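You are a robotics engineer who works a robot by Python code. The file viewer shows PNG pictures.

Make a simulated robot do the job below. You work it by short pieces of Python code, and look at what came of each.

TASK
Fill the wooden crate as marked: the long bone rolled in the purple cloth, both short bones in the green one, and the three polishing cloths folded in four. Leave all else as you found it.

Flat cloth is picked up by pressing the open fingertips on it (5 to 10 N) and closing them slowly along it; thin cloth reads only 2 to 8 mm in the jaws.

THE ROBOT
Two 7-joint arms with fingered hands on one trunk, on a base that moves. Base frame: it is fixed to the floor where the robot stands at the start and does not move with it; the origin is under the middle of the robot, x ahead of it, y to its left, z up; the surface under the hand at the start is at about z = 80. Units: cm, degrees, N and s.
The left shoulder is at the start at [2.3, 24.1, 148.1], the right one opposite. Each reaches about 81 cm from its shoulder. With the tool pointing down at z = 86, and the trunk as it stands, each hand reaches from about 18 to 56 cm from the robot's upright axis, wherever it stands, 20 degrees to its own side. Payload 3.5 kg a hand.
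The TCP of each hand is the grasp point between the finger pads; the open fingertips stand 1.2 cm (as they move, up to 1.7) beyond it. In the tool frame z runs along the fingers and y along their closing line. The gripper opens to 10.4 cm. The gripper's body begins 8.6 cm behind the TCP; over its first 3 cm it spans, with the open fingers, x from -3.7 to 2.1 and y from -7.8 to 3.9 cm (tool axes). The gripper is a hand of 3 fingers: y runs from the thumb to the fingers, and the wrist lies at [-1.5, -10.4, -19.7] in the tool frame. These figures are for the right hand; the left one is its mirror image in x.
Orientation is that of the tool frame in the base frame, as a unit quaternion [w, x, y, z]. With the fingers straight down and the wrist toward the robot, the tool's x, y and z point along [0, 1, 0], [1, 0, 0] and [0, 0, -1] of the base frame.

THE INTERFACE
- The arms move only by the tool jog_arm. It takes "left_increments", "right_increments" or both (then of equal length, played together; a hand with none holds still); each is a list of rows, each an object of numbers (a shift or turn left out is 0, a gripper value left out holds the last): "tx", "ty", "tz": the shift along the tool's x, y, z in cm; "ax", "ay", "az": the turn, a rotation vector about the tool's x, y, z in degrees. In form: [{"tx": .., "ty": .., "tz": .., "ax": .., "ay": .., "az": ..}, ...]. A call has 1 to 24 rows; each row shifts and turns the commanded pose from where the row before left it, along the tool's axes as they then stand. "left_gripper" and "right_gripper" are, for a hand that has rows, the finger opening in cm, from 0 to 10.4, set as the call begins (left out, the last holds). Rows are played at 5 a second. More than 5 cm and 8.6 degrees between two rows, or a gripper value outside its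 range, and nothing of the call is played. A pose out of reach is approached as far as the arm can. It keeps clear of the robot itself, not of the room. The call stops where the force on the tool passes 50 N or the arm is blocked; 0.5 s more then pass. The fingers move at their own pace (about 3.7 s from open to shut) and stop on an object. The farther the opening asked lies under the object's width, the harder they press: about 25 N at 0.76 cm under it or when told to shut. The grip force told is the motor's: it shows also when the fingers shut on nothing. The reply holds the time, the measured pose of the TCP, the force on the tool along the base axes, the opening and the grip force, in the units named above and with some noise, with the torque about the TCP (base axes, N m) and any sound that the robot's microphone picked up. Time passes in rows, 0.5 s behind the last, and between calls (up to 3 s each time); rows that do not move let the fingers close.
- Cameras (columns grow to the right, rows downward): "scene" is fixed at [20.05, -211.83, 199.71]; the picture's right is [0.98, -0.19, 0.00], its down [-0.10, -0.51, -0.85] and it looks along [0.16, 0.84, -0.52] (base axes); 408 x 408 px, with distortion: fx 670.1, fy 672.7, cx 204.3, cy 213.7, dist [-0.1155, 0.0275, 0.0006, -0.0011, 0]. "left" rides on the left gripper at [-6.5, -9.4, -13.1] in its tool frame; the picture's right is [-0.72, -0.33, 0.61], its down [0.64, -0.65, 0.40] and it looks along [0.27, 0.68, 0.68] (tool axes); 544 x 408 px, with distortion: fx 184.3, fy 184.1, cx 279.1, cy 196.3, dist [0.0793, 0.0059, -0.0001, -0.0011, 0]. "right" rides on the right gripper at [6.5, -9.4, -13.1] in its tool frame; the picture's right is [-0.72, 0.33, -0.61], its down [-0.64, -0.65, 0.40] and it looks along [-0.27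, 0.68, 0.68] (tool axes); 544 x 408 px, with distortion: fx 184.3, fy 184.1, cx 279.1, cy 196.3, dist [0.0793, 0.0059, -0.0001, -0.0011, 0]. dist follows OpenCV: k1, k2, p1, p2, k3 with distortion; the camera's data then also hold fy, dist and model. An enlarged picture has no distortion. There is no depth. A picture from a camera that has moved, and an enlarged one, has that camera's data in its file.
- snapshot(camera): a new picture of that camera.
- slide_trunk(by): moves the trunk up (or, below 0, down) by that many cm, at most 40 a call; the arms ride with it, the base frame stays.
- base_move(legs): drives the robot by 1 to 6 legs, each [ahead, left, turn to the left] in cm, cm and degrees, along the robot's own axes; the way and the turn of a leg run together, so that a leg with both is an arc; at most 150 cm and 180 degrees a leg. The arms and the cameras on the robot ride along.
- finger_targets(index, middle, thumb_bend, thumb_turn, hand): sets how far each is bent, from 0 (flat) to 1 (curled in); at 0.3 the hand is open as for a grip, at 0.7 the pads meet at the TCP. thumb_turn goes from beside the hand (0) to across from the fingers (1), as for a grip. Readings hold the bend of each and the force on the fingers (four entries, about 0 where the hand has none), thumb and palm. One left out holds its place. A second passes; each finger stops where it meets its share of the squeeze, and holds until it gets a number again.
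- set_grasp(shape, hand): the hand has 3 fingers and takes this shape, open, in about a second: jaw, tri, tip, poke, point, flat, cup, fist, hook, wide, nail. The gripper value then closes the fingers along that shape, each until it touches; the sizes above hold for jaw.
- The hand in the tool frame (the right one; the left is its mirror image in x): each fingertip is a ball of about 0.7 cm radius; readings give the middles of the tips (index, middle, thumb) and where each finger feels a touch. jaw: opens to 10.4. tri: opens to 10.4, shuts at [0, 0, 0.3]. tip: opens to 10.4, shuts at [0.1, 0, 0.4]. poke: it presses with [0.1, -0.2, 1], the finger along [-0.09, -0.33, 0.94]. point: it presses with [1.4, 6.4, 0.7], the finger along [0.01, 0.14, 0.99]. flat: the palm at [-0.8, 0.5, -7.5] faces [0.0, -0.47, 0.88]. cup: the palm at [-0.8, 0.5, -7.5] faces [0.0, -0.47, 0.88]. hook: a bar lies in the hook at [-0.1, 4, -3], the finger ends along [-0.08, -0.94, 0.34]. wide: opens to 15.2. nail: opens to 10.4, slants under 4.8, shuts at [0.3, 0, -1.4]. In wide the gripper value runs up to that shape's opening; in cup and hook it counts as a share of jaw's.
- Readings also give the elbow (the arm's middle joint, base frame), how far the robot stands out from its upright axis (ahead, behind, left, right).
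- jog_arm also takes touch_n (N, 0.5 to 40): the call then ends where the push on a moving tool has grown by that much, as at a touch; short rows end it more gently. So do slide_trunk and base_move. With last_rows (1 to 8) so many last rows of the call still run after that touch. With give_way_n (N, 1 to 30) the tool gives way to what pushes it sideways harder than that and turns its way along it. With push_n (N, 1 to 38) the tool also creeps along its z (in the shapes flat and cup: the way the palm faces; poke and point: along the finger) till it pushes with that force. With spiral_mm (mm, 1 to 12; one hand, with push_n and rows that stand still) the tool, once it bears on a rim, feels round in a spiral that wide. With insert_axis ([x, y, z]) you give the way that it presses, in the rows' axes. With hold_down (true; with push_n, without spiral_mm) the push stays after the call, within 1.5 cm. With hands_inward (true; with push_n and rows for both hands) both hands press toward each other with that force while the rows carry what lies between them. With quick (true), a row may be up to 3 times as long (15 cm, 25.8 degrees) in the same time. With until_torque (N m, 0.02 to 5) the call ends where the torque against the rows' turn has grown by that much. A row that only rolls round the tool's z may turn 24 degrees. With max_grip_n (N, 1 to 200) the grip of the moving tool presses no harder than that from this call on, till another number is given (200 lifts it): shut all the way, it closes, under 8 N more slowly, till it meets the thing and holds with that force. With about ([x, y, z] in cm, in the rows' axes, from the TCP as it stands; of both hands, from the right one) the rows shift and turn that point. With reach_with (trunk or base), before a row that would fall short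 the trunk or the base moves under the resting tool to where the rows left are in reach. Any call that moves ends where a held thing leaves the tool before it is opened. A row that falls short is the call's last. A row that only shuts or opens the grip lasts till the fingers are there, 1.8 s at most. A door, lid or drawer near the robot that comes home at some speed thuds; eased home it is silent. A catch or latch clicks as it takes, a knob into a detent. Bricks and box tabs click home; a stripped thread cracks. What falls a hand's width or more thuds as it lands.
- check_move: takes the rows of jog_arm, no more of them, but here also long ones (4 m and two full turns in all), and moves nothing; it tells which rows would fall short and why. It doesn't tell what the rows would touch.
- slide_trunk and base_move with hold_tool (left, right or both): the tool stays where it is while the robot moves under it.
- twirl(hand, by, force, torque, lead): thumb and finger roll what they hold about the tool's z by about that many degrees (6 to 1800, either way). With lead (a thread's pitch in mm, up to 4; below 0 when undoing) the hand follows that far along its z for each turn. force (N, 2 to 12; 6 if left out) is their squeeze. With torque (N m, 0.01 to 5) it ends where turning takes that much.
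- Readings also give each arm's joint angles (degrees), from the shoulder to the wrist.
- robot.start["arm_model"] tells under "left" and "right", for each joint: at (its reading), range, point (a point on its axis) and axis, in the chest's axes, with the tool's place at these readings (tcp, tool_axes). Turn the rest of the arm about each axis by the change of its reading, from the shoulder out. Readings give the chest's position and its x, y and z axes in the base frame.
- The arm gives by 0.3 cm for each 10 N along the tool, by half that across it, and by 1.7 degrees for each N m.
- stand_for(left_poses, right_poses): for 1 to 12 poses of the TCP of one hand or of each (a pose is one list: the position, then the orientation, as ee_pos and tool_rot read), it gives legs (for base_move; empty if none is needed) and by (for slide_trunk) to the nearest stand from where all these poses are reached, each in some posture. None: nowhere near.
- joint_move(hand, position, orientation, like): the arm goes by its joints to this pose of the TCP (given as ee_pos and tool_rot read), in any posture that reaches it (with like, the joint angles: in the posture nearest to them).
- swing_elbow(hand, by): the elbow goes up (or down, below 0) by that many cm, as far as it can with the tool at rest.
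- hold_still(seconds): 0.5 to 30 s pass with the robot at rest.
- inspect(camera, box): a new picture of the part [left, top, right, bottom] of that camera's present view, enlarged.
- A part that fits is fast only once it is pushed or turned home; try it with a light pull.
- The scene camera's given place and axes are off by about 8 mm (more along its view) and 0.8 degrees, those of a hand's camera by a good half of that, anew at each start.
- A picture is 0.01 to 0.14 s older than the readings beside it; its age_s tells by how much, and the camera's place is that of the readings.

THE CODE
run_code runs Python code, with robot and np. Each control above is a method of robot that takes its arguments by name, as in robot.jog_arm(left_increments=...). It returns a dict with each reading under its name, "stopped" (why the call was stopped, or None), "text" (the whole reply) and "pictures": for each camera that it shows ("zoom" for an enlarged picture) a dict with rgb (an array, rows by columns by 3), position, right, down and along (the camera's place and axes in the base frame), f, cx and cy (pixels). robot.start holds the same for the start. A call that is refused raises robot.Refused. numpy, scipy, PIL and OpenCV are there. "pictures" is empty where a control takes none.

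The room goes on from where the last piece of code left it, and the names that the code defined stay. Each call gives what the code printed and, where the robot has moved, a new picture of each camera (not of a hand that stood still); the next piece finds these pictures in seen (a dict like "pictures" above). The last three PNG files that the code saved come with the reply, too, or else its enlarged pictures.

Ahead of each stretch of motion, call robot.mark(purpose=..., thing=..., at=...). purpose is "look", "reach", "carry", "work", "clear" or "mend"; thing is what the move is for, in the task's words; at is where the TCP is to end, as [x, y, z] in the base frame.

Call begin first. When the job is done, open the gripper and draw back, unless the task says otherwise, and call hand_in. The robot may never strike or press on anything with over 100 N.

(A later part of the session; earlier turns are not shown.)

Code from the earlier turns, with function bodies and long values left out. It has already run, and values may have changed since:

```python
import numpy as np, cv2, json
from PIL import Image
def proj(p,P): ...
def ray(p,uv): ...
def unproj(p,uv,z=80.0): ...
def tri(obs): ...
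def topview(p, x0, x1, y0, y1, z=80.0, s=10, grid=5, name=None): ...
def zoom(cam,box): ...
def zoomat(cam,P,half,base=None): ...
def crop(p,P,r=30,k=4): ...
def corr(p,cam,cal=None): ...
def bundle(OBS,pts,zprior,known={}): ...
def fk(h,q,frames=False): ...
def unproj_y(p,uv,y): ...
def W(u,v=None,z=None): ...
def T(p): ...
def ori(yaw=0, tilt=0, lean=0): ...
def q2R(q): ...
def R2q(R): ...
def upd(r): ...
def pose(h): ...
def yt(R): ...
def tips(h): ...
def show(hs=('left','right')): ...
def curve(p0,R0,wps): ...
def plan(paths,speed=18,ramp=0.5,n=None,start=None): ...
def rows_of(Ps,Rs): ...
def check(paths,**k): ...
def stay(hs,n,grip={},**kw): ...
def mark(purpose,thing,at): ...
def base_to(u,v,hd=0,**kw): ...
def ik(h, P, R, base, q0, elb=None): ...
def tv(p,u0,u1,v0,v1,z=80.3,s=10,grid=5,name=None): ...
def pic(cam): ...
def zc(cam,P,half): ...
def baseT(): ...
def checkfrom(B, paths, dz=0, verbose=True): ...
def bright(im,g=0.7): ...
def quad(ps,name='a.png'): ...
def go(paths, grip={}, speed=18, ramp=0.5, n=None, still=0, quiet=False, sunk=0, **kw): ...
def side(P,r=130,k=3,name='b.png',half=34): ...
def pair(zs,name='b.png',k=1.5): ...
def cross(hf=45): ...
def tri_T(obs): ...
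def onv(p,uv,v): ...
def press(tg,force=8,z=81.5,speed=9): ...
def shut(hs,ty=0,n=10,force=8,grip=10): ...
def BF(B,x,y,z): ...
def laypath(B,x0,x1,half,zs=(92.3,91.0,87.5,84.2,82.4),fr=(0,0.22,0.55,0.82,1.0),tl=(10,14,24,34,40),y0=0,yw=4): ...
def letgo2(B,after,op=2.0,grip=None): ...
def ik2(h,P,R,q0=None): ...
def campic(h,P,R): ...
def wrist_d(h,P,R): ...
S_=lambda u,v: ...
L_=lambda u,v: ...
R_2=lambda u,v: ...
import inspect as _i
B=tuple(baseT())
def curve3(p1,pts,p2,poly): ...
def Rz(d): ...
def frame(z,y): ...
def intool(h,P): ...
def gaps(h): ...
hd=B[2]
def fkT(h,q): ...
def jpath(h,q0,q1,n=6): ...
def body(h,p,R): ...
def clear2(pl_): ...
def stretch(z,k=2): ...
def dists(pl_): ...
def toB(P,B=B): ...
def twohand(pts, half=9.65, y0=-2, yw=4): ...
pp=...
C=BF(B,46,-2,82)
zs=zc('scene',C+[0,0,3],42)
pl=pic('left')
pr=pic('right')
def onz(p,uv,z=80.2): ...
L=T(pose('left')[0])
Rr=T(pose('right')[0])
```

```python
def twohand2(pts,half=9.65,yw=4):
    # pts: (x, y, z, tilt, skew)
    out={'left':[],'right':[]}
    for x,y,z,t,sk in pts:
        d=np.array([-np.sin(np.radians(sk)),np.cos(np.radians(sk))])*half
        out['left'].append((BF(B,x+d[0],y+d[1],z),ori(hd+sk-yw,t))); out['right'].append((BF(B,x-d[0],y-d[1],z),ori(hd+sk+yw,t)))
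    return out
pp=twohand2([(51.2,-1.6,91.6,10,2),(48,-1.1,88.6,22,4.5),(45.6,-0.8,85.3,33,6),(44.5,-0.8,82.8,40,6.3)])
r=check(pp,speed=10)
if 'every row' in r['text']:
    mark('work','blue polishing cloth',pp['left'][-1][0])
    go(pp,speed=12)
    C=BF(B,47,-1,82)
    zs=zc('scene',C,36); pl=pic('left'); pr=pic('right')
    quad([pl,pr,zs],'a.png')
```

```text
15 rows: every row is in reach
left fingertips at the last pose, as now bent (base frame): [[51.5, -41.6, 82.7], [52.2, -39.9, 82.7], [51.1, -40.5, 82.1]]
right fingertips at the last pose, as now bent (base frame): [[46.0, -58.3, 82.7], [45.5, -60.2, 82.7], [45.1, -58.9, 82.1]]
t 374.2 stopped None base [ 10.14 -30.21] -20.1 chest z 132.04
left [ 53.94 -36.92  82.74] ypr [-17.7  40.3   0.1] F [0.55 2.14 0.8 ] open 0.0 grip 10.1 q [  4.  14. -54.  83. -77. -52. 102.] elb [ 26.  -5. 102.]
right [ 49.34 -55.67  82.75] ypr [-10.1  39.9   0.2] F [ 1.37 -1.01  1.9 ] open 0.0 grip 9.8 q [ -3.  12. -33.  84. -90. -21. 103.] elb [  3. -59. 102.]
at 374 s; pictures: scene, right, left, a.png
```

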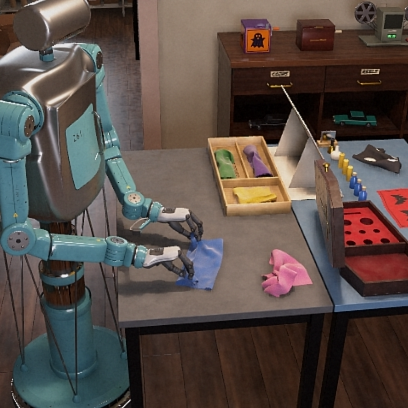

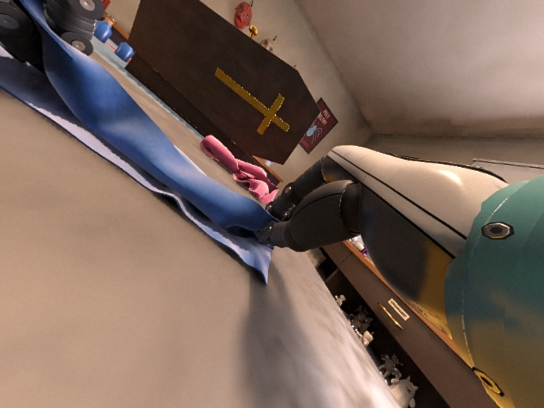

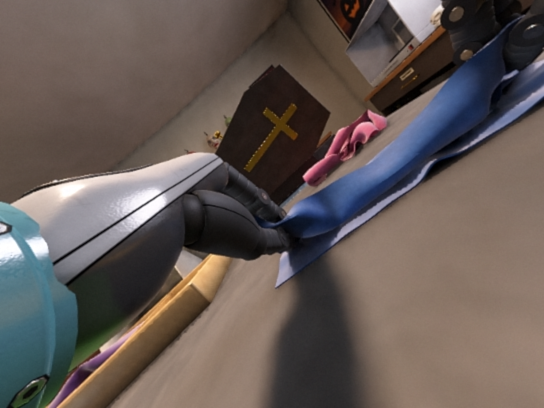

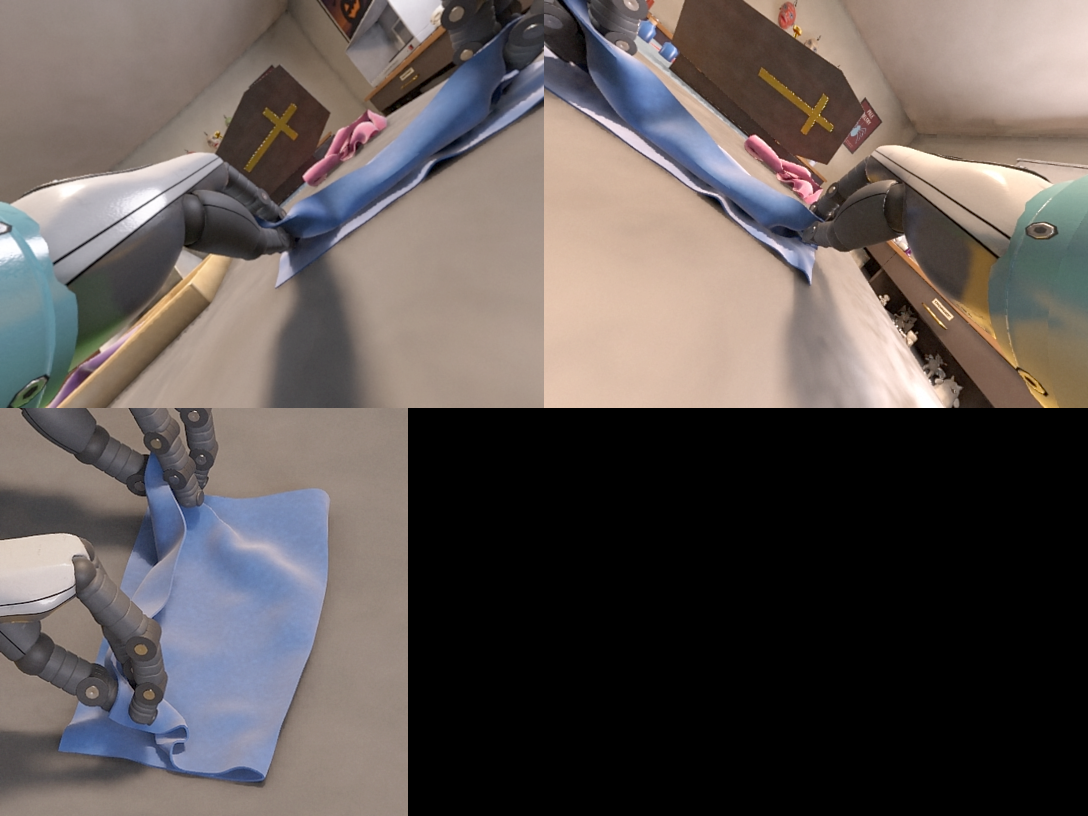

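```python
for nm,p_,uv,z_ in (('BR',zs,(60,343),80.2),('foldR',zs,(265,368),80.7),('foldM',zs,(318,225),80.7),('foldL',zs,(328,88),81),('BL',pl,(276,288),80.2),('BRr',pr,(267,284),80.2)):
    print(nm,toB(onz(p_,uv,z_)))
L=T(pose('left')[0]);Rr=T(pose('right')[0]); print(toB(L),toB(Rr))
z1=zc('scene',Rr+[1,0,-1],16); z2=zc('scene',L+[1,0,-1],16); pair([z1,z2],'a.png',2)
quad([zc('left',L,55),zc('right',Rr,55),zc('right',L,55),zc('left',Rr,55)],'b.png')
```

```text
BR [ 42.17 -12.19  80.2 ]
foldR [ 52.91 -12.33  80.7 ]
foldM [52.95  0.22 80.7 ]
foldL [50.87 12.62 81.  ]
BL [40.81 11.47 80.2 ]
BRr [ 42.37 -12.24  80.2 ]
[43.43  8.75 82.74] [ 45.57 -10.44  82.75]
at 374 s; pictures: a.png, b.png
```

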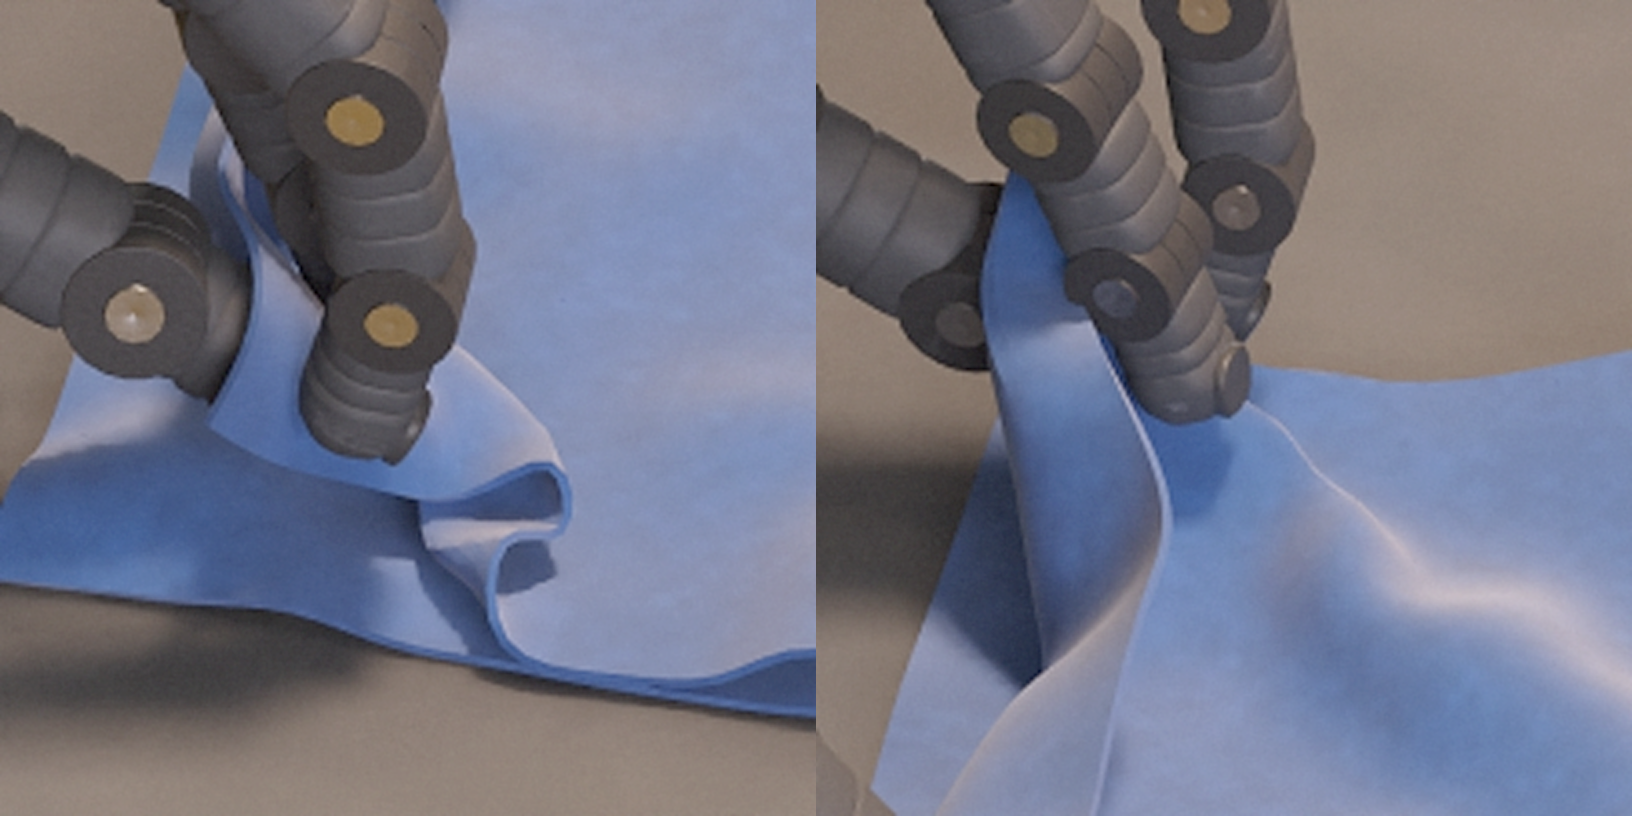

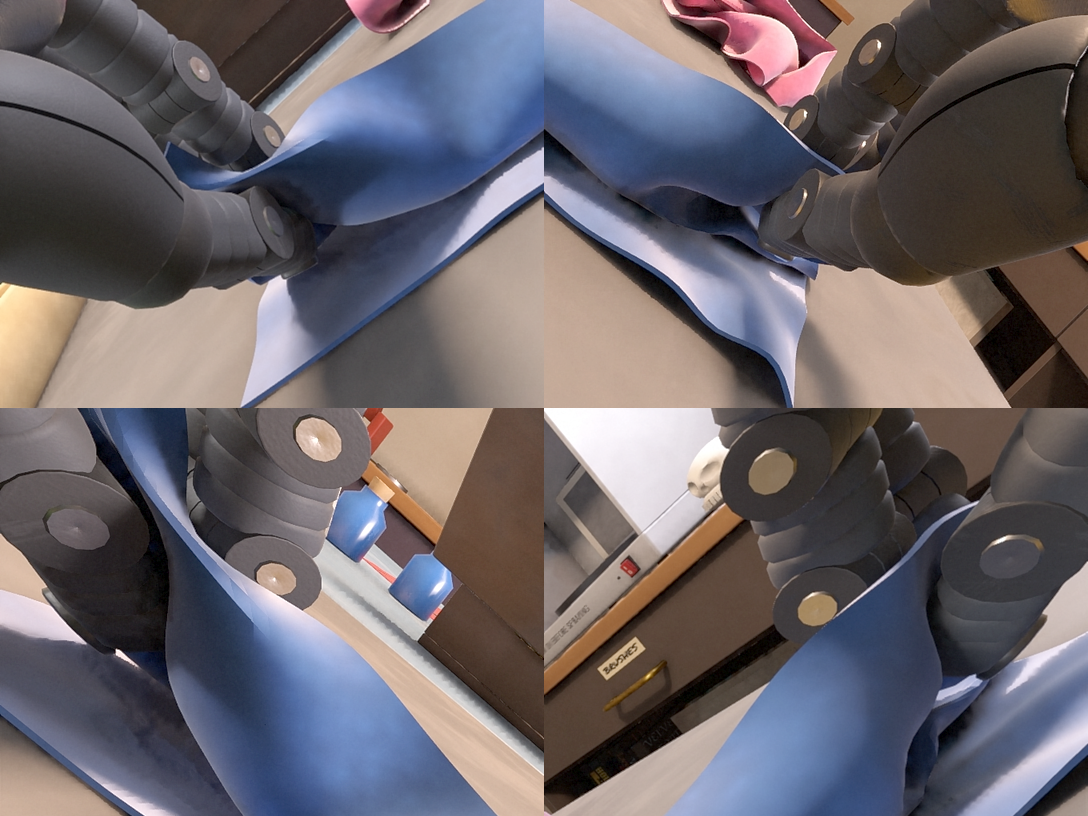

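```python
def twohand2(pts,half=9.65,yw=4):
    # pts: (x, y, z, tilt, skew[, left lower by])
    out={'left':[],'right':[]}
    for p in pts:
        x,y,z,t,sk=p[:5]; dz=p[5]/2 if len(p)>5 else 0
        d=np.array([-np.sin(np.radians(sk)),np.cos(np.radians(sk))])*half
        out['left'].append((BF(B,x+d[0],y+d[1],z-dz),ori(hd+sk-yw,t))); out['right'].append((BF(B,x-d[0],y-d[1],z+dz),ori(hd+sk+yw,t)))
    return out
pp=twohand2([(46.8,-0.8,87.3,32,6,0.2),(51,-0.6,91.2,20,5,0.8),(54.6,-0.4,91.6,10,4,1.0)],half=9.8)
r=check(pp,speed=12)
if 'every row' in r['text']:
    mark('mend','blue polishing cloth',pp['left'][-1][0])
    go(pp,speed=14)
    zs=zc('scene',BF(B,48,-1,85),40); pl=pic('left'); pr=pic('right')
    quad([pl,pr,zs],'a.png')
```

```text
10 rows: every row is in reach
left fingertips at the last pose, as now bent (base frame): [[61.2, -45.3, 90.7], [61.9, -43.6, 90.7], [60.6, -44.1, 90.6]]
right fingertips at the last pose, as now bent (base frame): [[54.9, -62.0, 91.8], [54.4, -63.8, 91.8], [53.8, -62.5, 91.6]]
t 376.5 stopped None base [ 10.14 -30.21] -20.1 chest z 132.0
left [ 64.08 -39.89  91.13] ypr [-20.    9.8   0.2] F [-0.05  0.7  -0.2 ] open 0.0 grip 10.3 q [ 29.  12. -43.  90.  -6. -67.  46.] elb [ 38. -10. 106.]
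right [ 58.55 -58.69  92.14] ypr [-11.9  10.1  -0.1] F [ 0.24  0.92 -0.3 ] open 0.0 grip 10.3 q [ 33.  18. -44.  90.   5. -61.  39.] elb [ 18. -66. 107.]
at 377 s; pictures: scene, right, left, a.png
```

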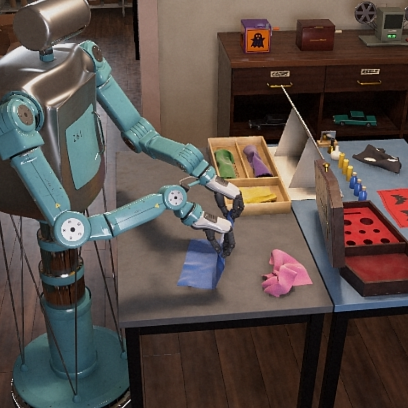

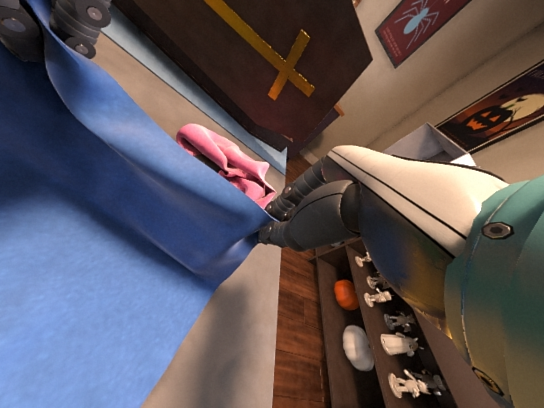

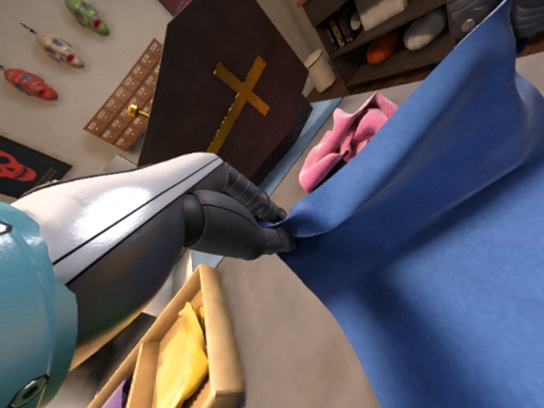

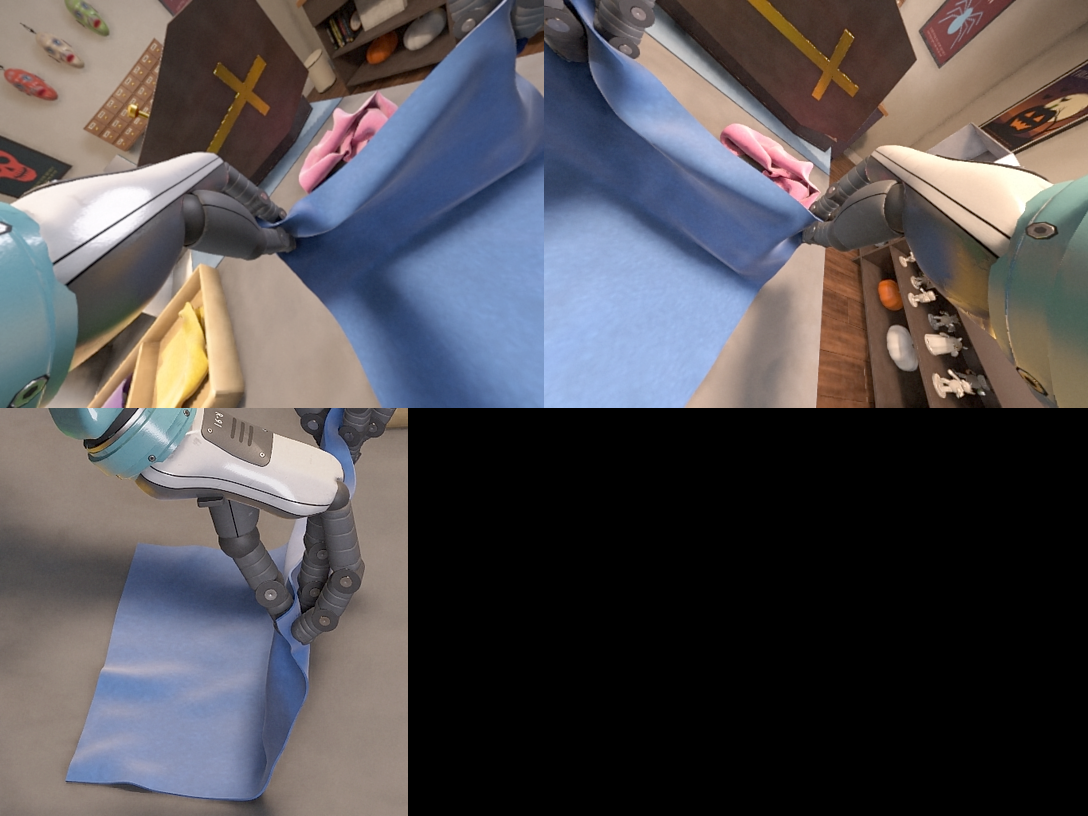

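```python
for nm,p_,uv,z_ in (('BR',zs,(66,373),80.2),('BL',zs,(136,136),80.2),('bendR',zs,(250,392),80.2),('bendR2',zs,(264,378),81.3),('mid',zs,(108,245),80.2)):
    print(nm,toB(onz(p_,uv,z_)))
pp=twohand2([(52.4,-0.5,90.4,16,4,1.0),(48.8,-0.7,88.2,26,4,0.6),(45.6,-0.8,85.3,35,4,0.2),(43.5,-0.8,82.9,40,4,0)],half=9.8)
r=check(pp,speed=12)
```

```text
BR [ 42.62 -12.38  80.2 ]
BL [40.54 11.83 80.2 ]
bendR [ 53.12 -11.6   80.2 ]
bendR2 [ 53.9  -11.55  81.3 ]
mid [41.79  0.15 80.2 ]
10 rows: every row is in reach
left fingertips at the last pose, as now bent (base frame): [[50.9, -41.2, 82.8], [51.6, -39.5, 82.7], [50.6, -40.1, 82.1]]
right fingertips at the last pose, as now bent (base frame): [[44.7, -57.9, 82.8], [44.2, -59.7, 82.8], [43.8, -58.5, 82.2]]
at 377 s; pictures: scene
```

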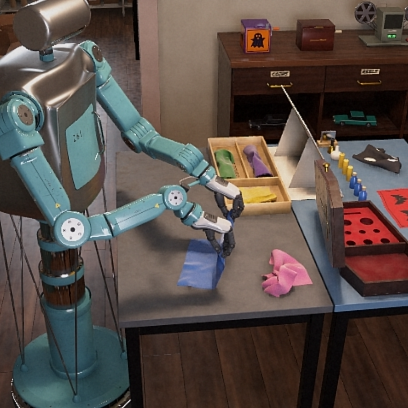

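```python
pp=twohand2([(52.6,-0.5,90.1,16,4,1.0),(49,-0.7,87.9,26,4,0.6),(45.6,-0.8,85.2,35,4,0.2),(43.5,-0.8,82.9,40,4,0)],half=9.8)
mark('work','blue polishing cloth',pp['left'][-1][0])
go(pp,speed=12)
zs=zc('scene',BF(B,47,-1,82),36); L=T(pose('left')[0]);Rr=T(pose('right')[0])
z1=zc('scene',Rr+[2,0,-1],18); pair([zs,z1],'a.png',2)
```

```text
t 378.9 stopped None base [ 10.14 -30.21] -20.1 chest z 131.99
left [ 53.39 -36.53  82.81] ypr [-20.1  40.   -0.2] F [0.38 1.73 1.3 ] open 0.0 grip 9.8 q [  1.  15. -50.  85. -80. -47. 102.] elb [ 25.  -4. 102.]
right [ 47.93 -55.27  82.94] ypr [-12.3  40.1   0.2] F [ 1.63 -0.39  2.3 ] open 0.0 grip 9.9 q [ -5.  12. -34.  87. -89. -25. 102.] elb [  2. -58. 102.]
at 379 s; pictures: scene, right, left, a.png
```

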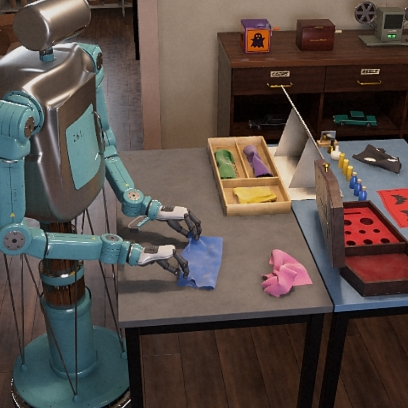

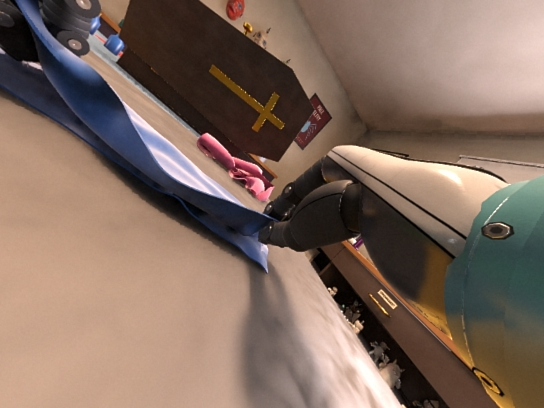

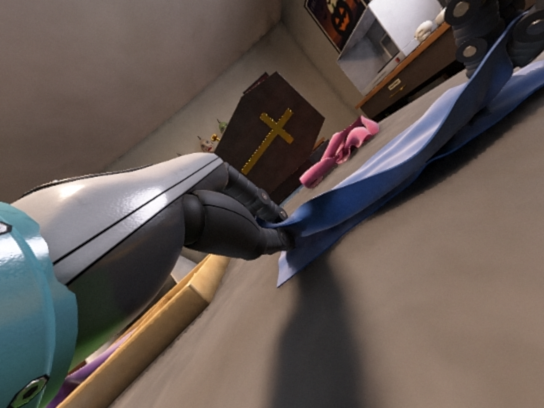

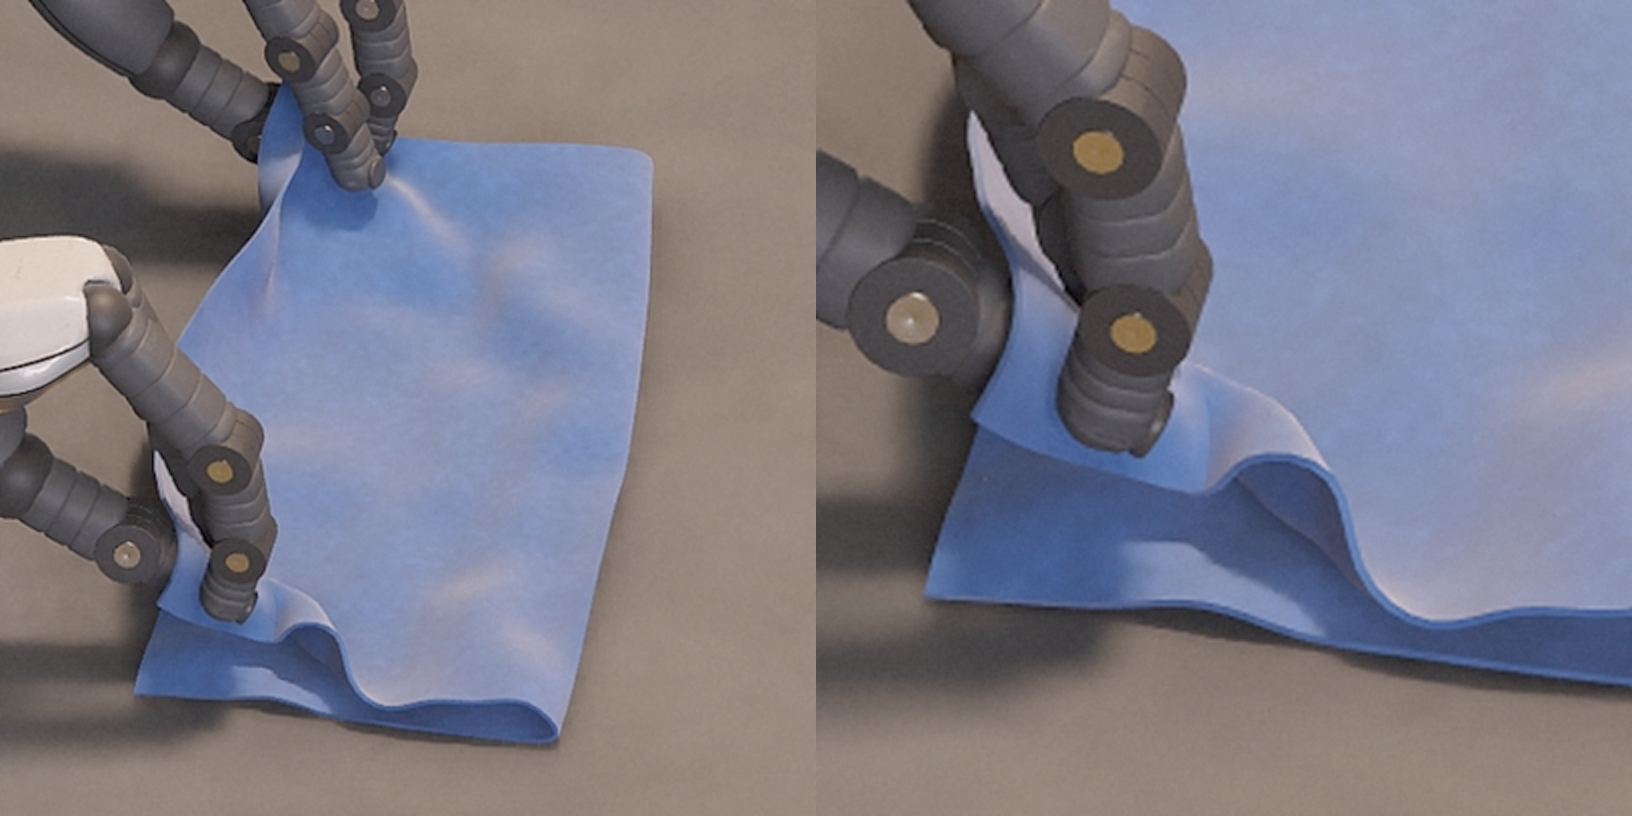

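```python
for nm,p_,uv,z_ in (('BR',zs,(136/2,692/2),80.2),('foldR',zs,(558/2,730/2),80.7),('foldL',zs,(652/2,158/2),80.8)):
    print(nm,toB(onz(p_,uv,z_)))
after={'left':[(BF(B,43,6,92),ori(hd-35,15,0)),(BF(B,47.6,0.5,90),ori(hd+4.5-90,-0.8,0))],
       'right':[(BF(B,39,-20,92),ori(hd+8,20,0)),(BF(B,39,-27,95),ori(hd+12,12,0))]}
t=checkfrom(B,{h:[(T(pose(h)[0])+[-3,1,5],ori(yt(pose(h)[1])[0],32))]+after[h] for h in after})
if 'every row' in t:
    mark('clear','blue polishing cloth',after['left'][-1][0])
    go({'right':[(BF(B,43.6,-11.1,82.7),None)],'left':[(BF(B,42.8,9.1,82.7),None)]},n=2,ramp=0,quiet=True)
    letgo2(B,after,grip={'left':5.6})
    zs=zc('scene',BF(B,47,-1,81),36); pl=pic('left')
    pair([zs,pl],'a.png',2)
```

```text
BR [ 42.63 -12.33  80.2 ]
foldR [ 53.54 -11.93  80.7 ]
foldL [50.51 13.77 80.8 ]
(np.float64(10.141777692850017), np.float64(-30.206125955322538), np.float64(-20.1)) every row is in reach
t 385.9 stopped None base [ 10.14 -30.21] -20.1 chest z 132.07
left [ 55.08 -46.06  90.12] ypr [-105.5   -0.6    0. ] F [-0.31  0.18  0.  ] open 5.43 grip 0.0 q [ 60.  17. -78.  68.  86. -51. -46.] elb [ 48. -12. 116.]
right [ 37.6  -69.02  95.12] ypr [-8.  12.  -0.4] F [-0.11  0.09  0.4 ] open 2.09 grip 0.0 q [ -4.  61. -26. 129.  13. -48.  48.] elb [ -3. -79. 116.]
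at 386 s; pictures: scene, right, left, a.png
```

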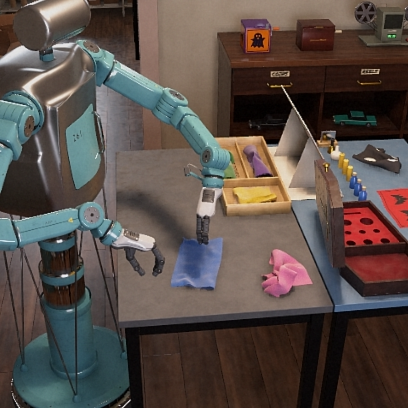

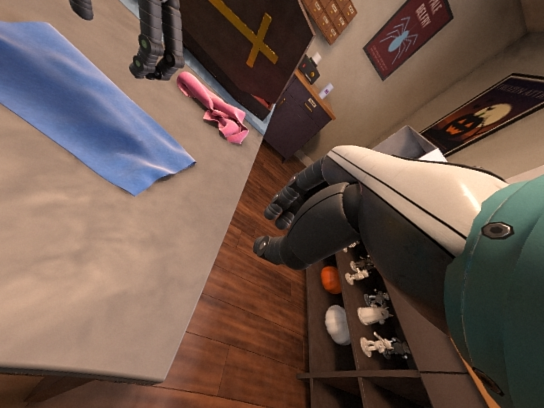

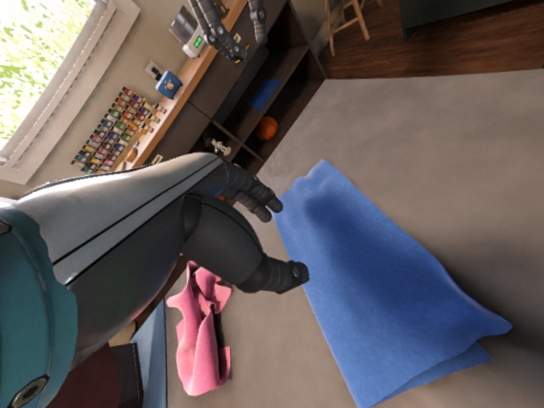

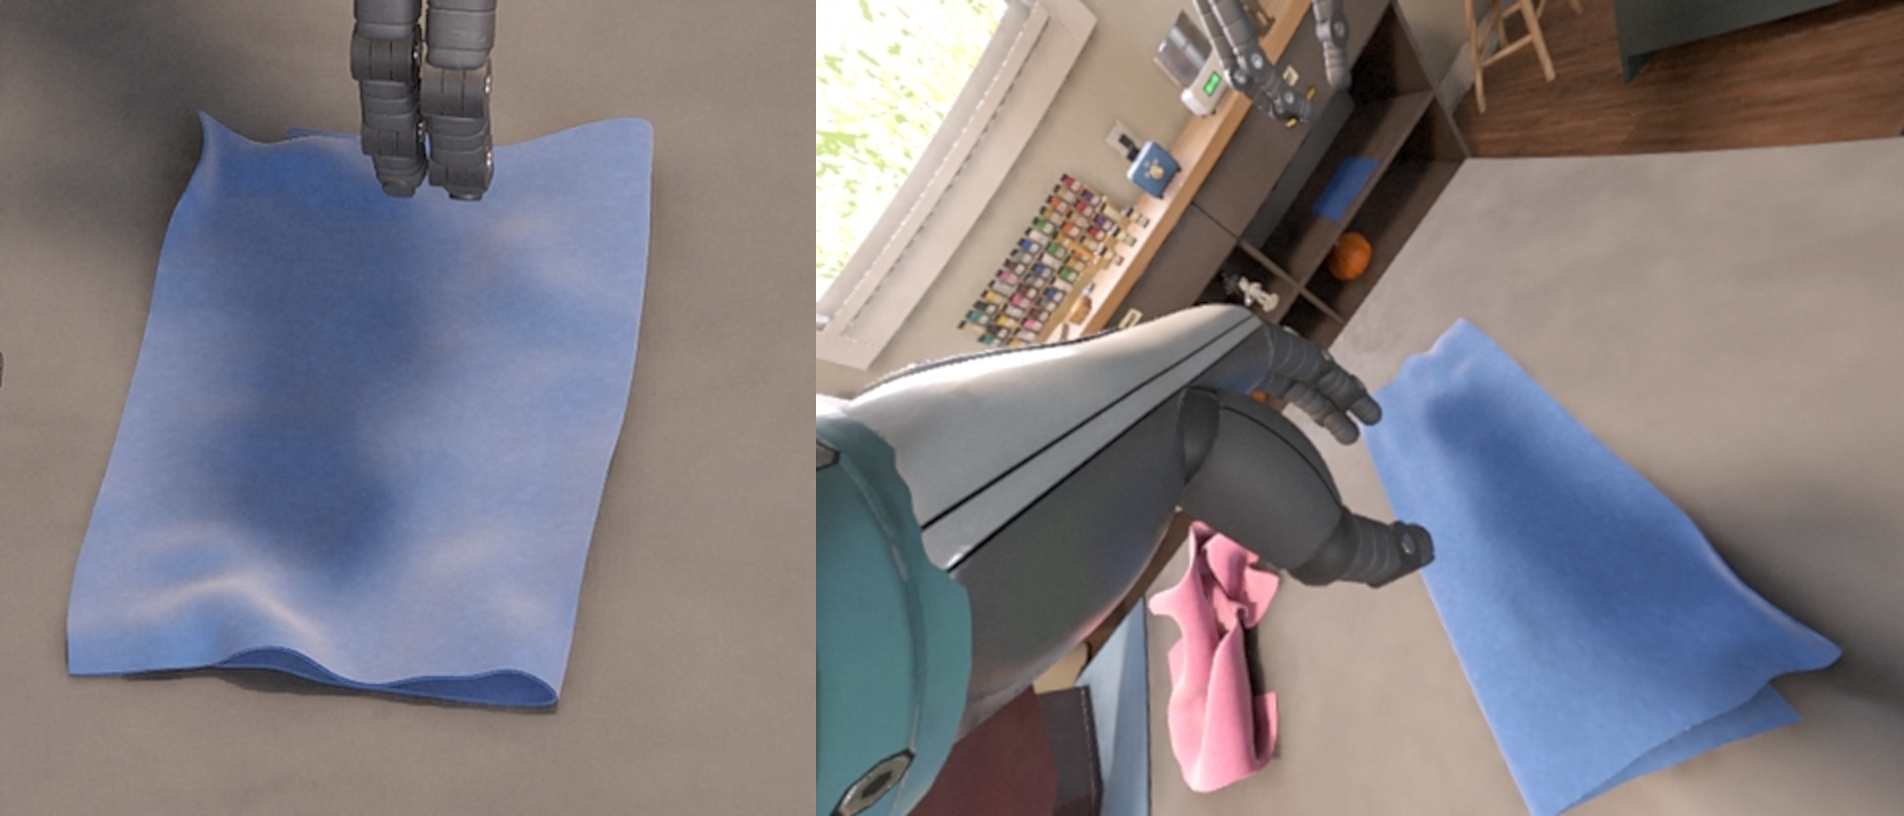

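```python
for nm,p_,uv,z_ in (('TR',zs,(70/2,675/2),80.4),('foldR',zs,(557/2,700/2),80.7),('foldL',zs,(650/2,122/2),81.5),('BL',zs,(288/2,131/2),80.2),('BL l',pl,((1800-816)/2,718/2),80.2),('nearM',zs,(130/2,370/2),80.4),('foldM',zs,(632/2,370/2),80.6),('TR l',pl,((1462-816)/2,319/2),80.4)):
    print(nm,toB(onz(p_,uv,z_)))
X,e=tri_T([(zs,(200/2,112/2)),(pl,((1840-816)/2,653/2))]); print('TL',toB(X),e)
pr=pic('right')
t1=tv(pl,42,68,-62,-30,z=80.5,s=22); t2=tv(pr,42,68,-62,-30,z=80.5,s=22)
Image.fromarray(np.hstack([np.array(t1),np.array(t2)])).save('a.png')
```

```text
TR [ 41.26 -13.64  80.4 ]
foldR [ 53.55 -12.08  80.7 ]
foldL [50.64 12.84 81.5 ]
BL [40.45 11.88 80.2 ]
BL l [40.84 11.75 80.2 ]
nearM [39.25 -0.54 80.4 ]
foldM [52.38  2.38 80.6 ]
TR l [ 41.35 -13.    80.4 ]
TL [38.44 10.47 81.43] [array([3. , 0.1]), array([ 2.4, -1.4])]
at 386 s; pictures: a.png
```

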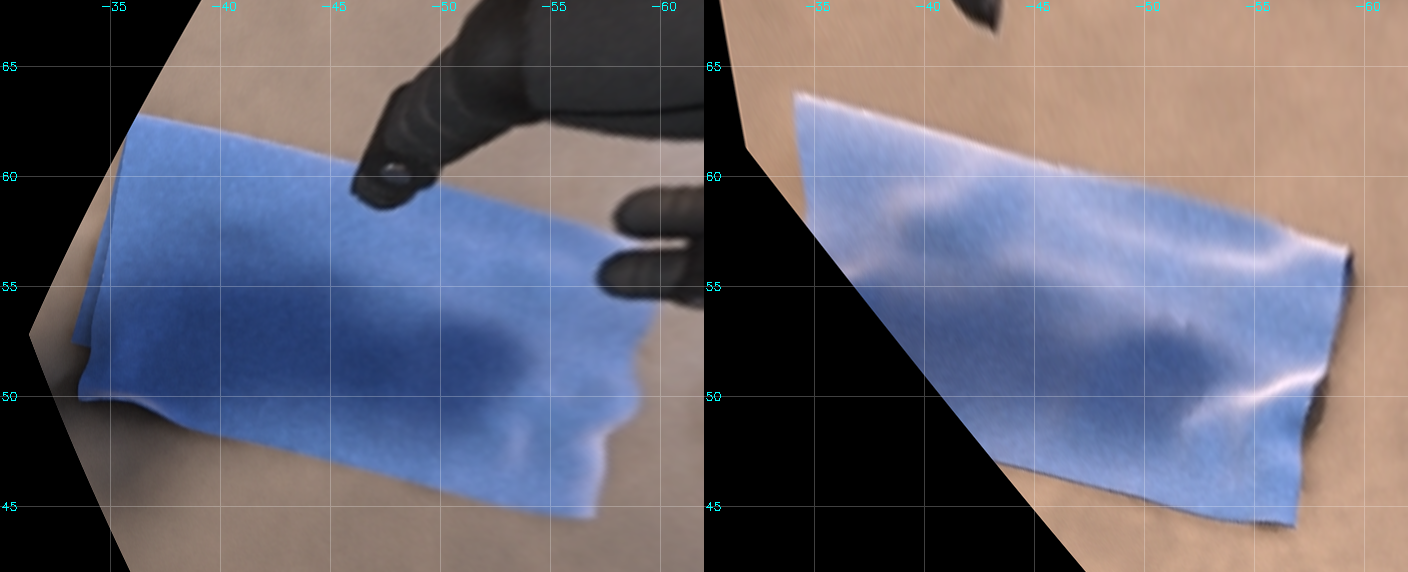

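```python
Pc=BF(B,46.3,-0.5,81.7); Rc_=ori(hd+6.6-90,-0.8,0)
mark('reach','blue polishing cloth',Pc)
press({'left':(Pc[:2],Rc_)},force=8,z=81.7)
shut(['left'],n=12)
L=T(pose('left')[0])
pair([zc('scene',L,36),zc('left',L,90)],'a.png',2)
```

```text
t 388.9 stopped None base [ 10.14 -30.21] -20.1 chest z 132.08
left [ 53.42 -46.63  81.3 ] ypr [-103.6   -0.1   -0.1] F [-1.02  1.63  8.3 ] open 5.36 grip 0.0 q [ 52.   9. -77.  52.  86. -44. -58.] elb [ 45. -15. 112.]
left [[51.99, -49.81, 80.9], [53.74, -50.2, 80.9], [54.25, -43.16, 81.05]] [0.0, 0.1, 0.0, 0.0, 0.0, 0.1]
t 394.1 stopped None base [ 10.14 -30.21] -20.1 chest z 132.08
left [ 53.5  -46.63  81.36] ypr [-103.5   -0.8   -0.2] F [0.65 0.75 8.2 ] open 0.0 grip 9.3 q [ 52.   9. -77.  52.  86. -44. -56.] elb [ 45. -15. 112.]
left gaps [1.39 1.27] mid -0.32
at 394 s; pictures: scene, left, a.png
```

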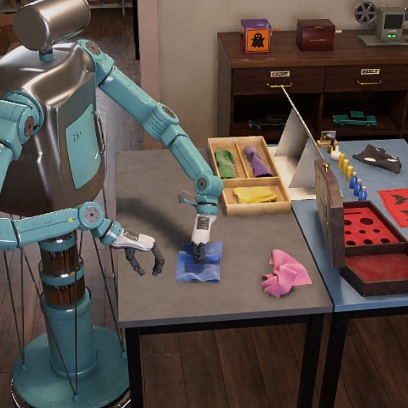

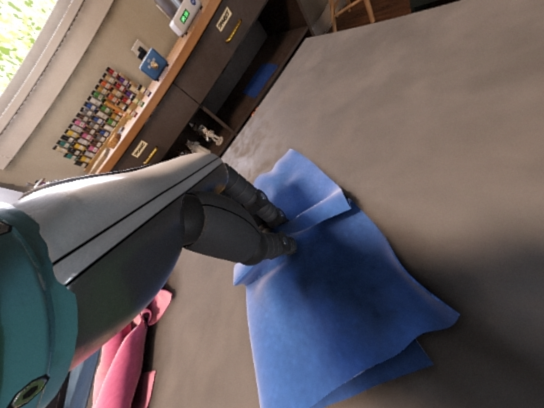

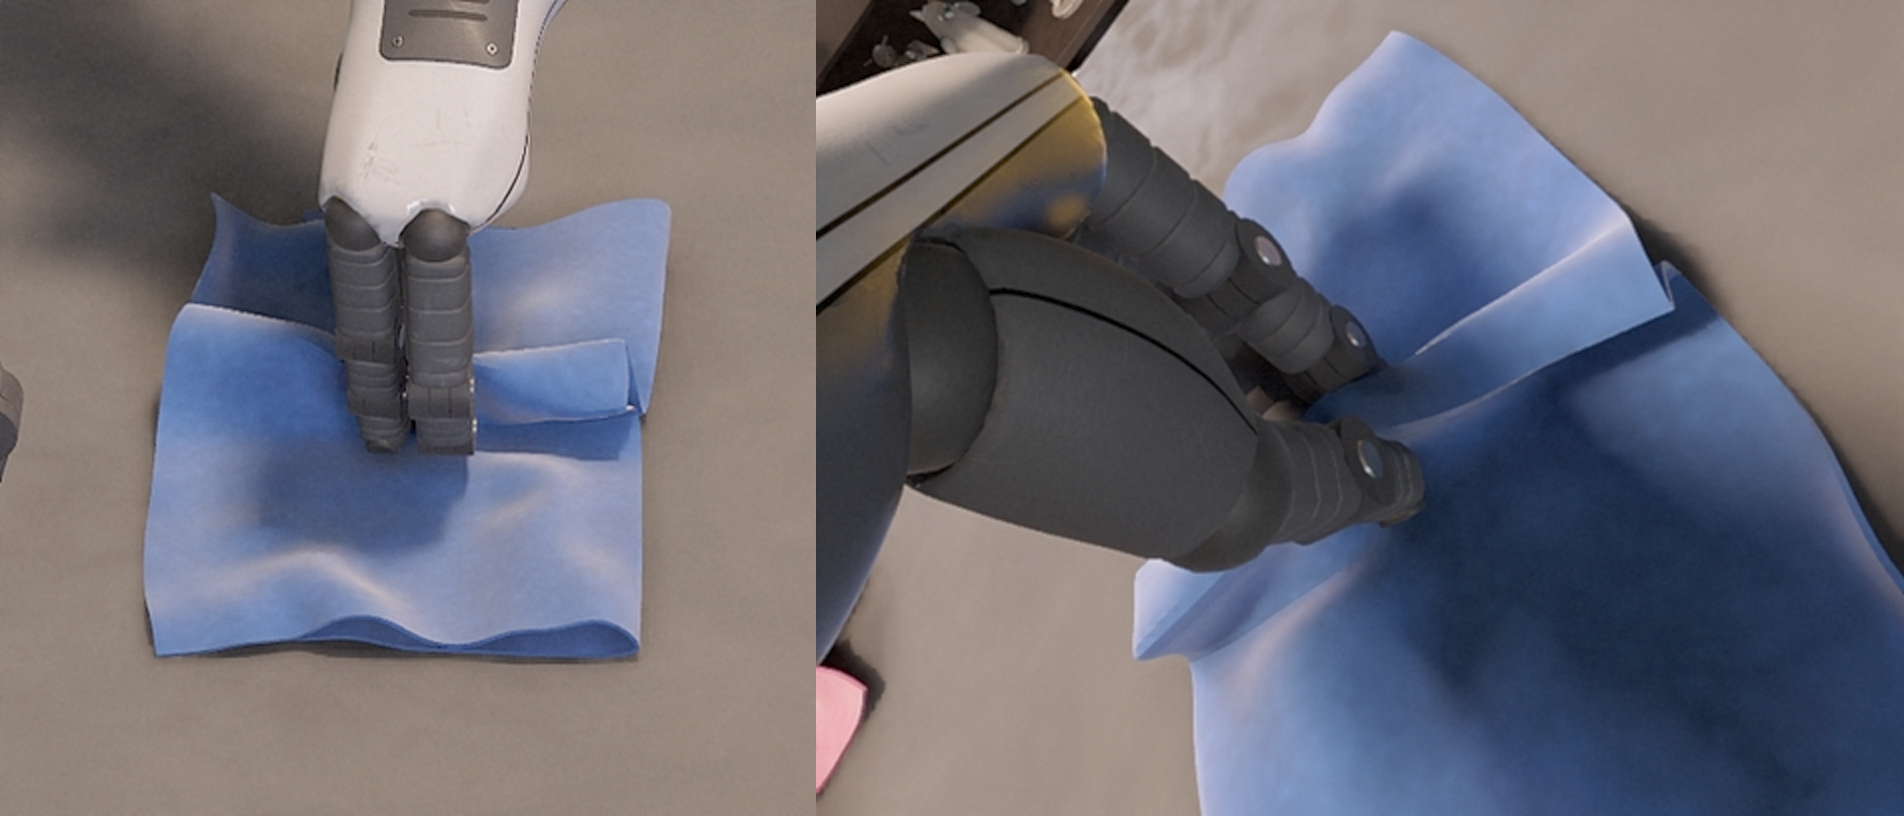

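```python
L=T(pose('left')[0])
pp={'left':[(L+[0,0,6],None),(L+[3,4,13],ori(-80,4,0)),([64,-33,98],ori(-45,12,0))]}
r=check(pp,speed=14)
if 'every row' in r['text']:
    mark('carry','blue polishing cloth',[72.2,-12.4,85])
    go(pp,speed=15,sunk=0.45); gaps('left')
    L=T(pose('left')[0])
    quad([zc('left',L-[0,0,5],100),zc('right',L-[0,0,5],45),zc('scene',L-[0,0,5],28)],'a.png')
```

```text
18 rows: every row is in reach
left fingertips at the last pose, as now bent (base frame): [[61.4, -38.2, 97.3], [62.5, -36.9, 97.4], [60.9, -36.7, 97.1]]
t 397.8 stopped None base [ 10.14 -30.21] -20.1 chest z 132.04
left [ 63.88 -32.97  98.12] ypr [-45.3  12.2   0.2] F [0.12 1.21 0.6 ] open 0.0 grip 10.2 q [ 44.  46. -60. 108.  30. -50.  37.] elb [ 44.   4. 116.]
left gaps [1.35 1.44] grip 10.2
at 398 s; pictures: scene, left, a.png
```

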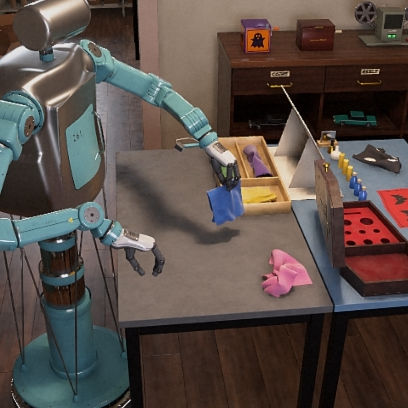

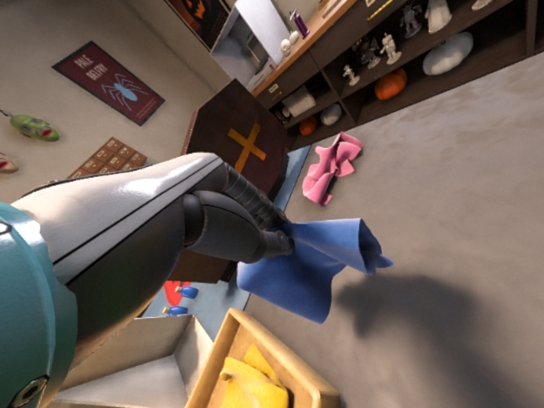

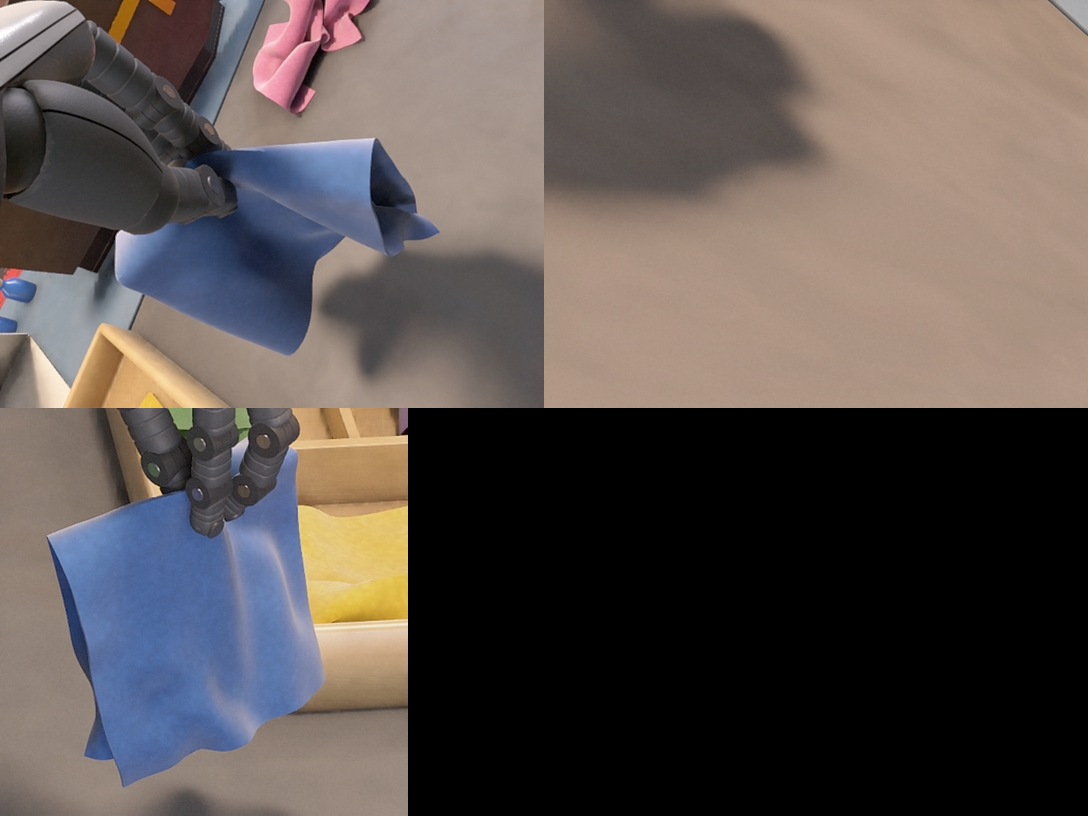

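```python
pp={'left':[([76,-20,99.5],ori(-18,20,0)),([88,-12.6,97.8],ori(0,27,0)),([90,-12.6,96.0],ori(0,29,0))]}
pp2={'left':[([89.6,-12.6,93.8],ori(0,29,0)),([86,-12.5,93.3],ori(0,30,0)),([82,-12.3,92.3],ori(0,32,0)),([78.6,-12.2,89.5],ori(0,34,0)),([75.3,-12.1,86.4],ori(0,36,0)),([72.8,-12.1,84.8],ori(0,38,0))]}
r=check(pp,speed=15); t=checkfrom(B,{'left':pp['left']+pp2['left']})
if 'every row' in t:
    mark('carry','blue polishing cloth',[72.8,-12.1,84.8])
    go(pp,speed=15); gaps('left')
    L=T(pose('left')[0])
    pair([zc('scene',[82,-12,88],34),zc('left',L-[5,0,9],130)],'a.png',2)
```

```text
15 rows: every row is in reach
left fingertips at the last pose, as now bent (base frame): [[89.5, -19.4, 95.8], [89.6, -17.7, 95.9], [88.3, -18.6, 95.2]]
(np.float64(10.141777692850017), np.float64(-30.206125955322538), np.float64(-20.1)) every row is in reach
t 401.2 stopped None base [ 10.14 -30.21] -20.1 chest z 132.12
left [ 89.97 -12.54  95.99] ypr [-0.1 29.   0.4] F [0.46 0.53 0.3 ] open 0.0 grip 10.1 q [ 47.  34. -42.  52.  -6. -28.  64.] elb [ 46.  -1. 115.]
left gaps [1.35 1.5 ] grip 10.1
at 401 s; pictures: scene, left, a.png
```

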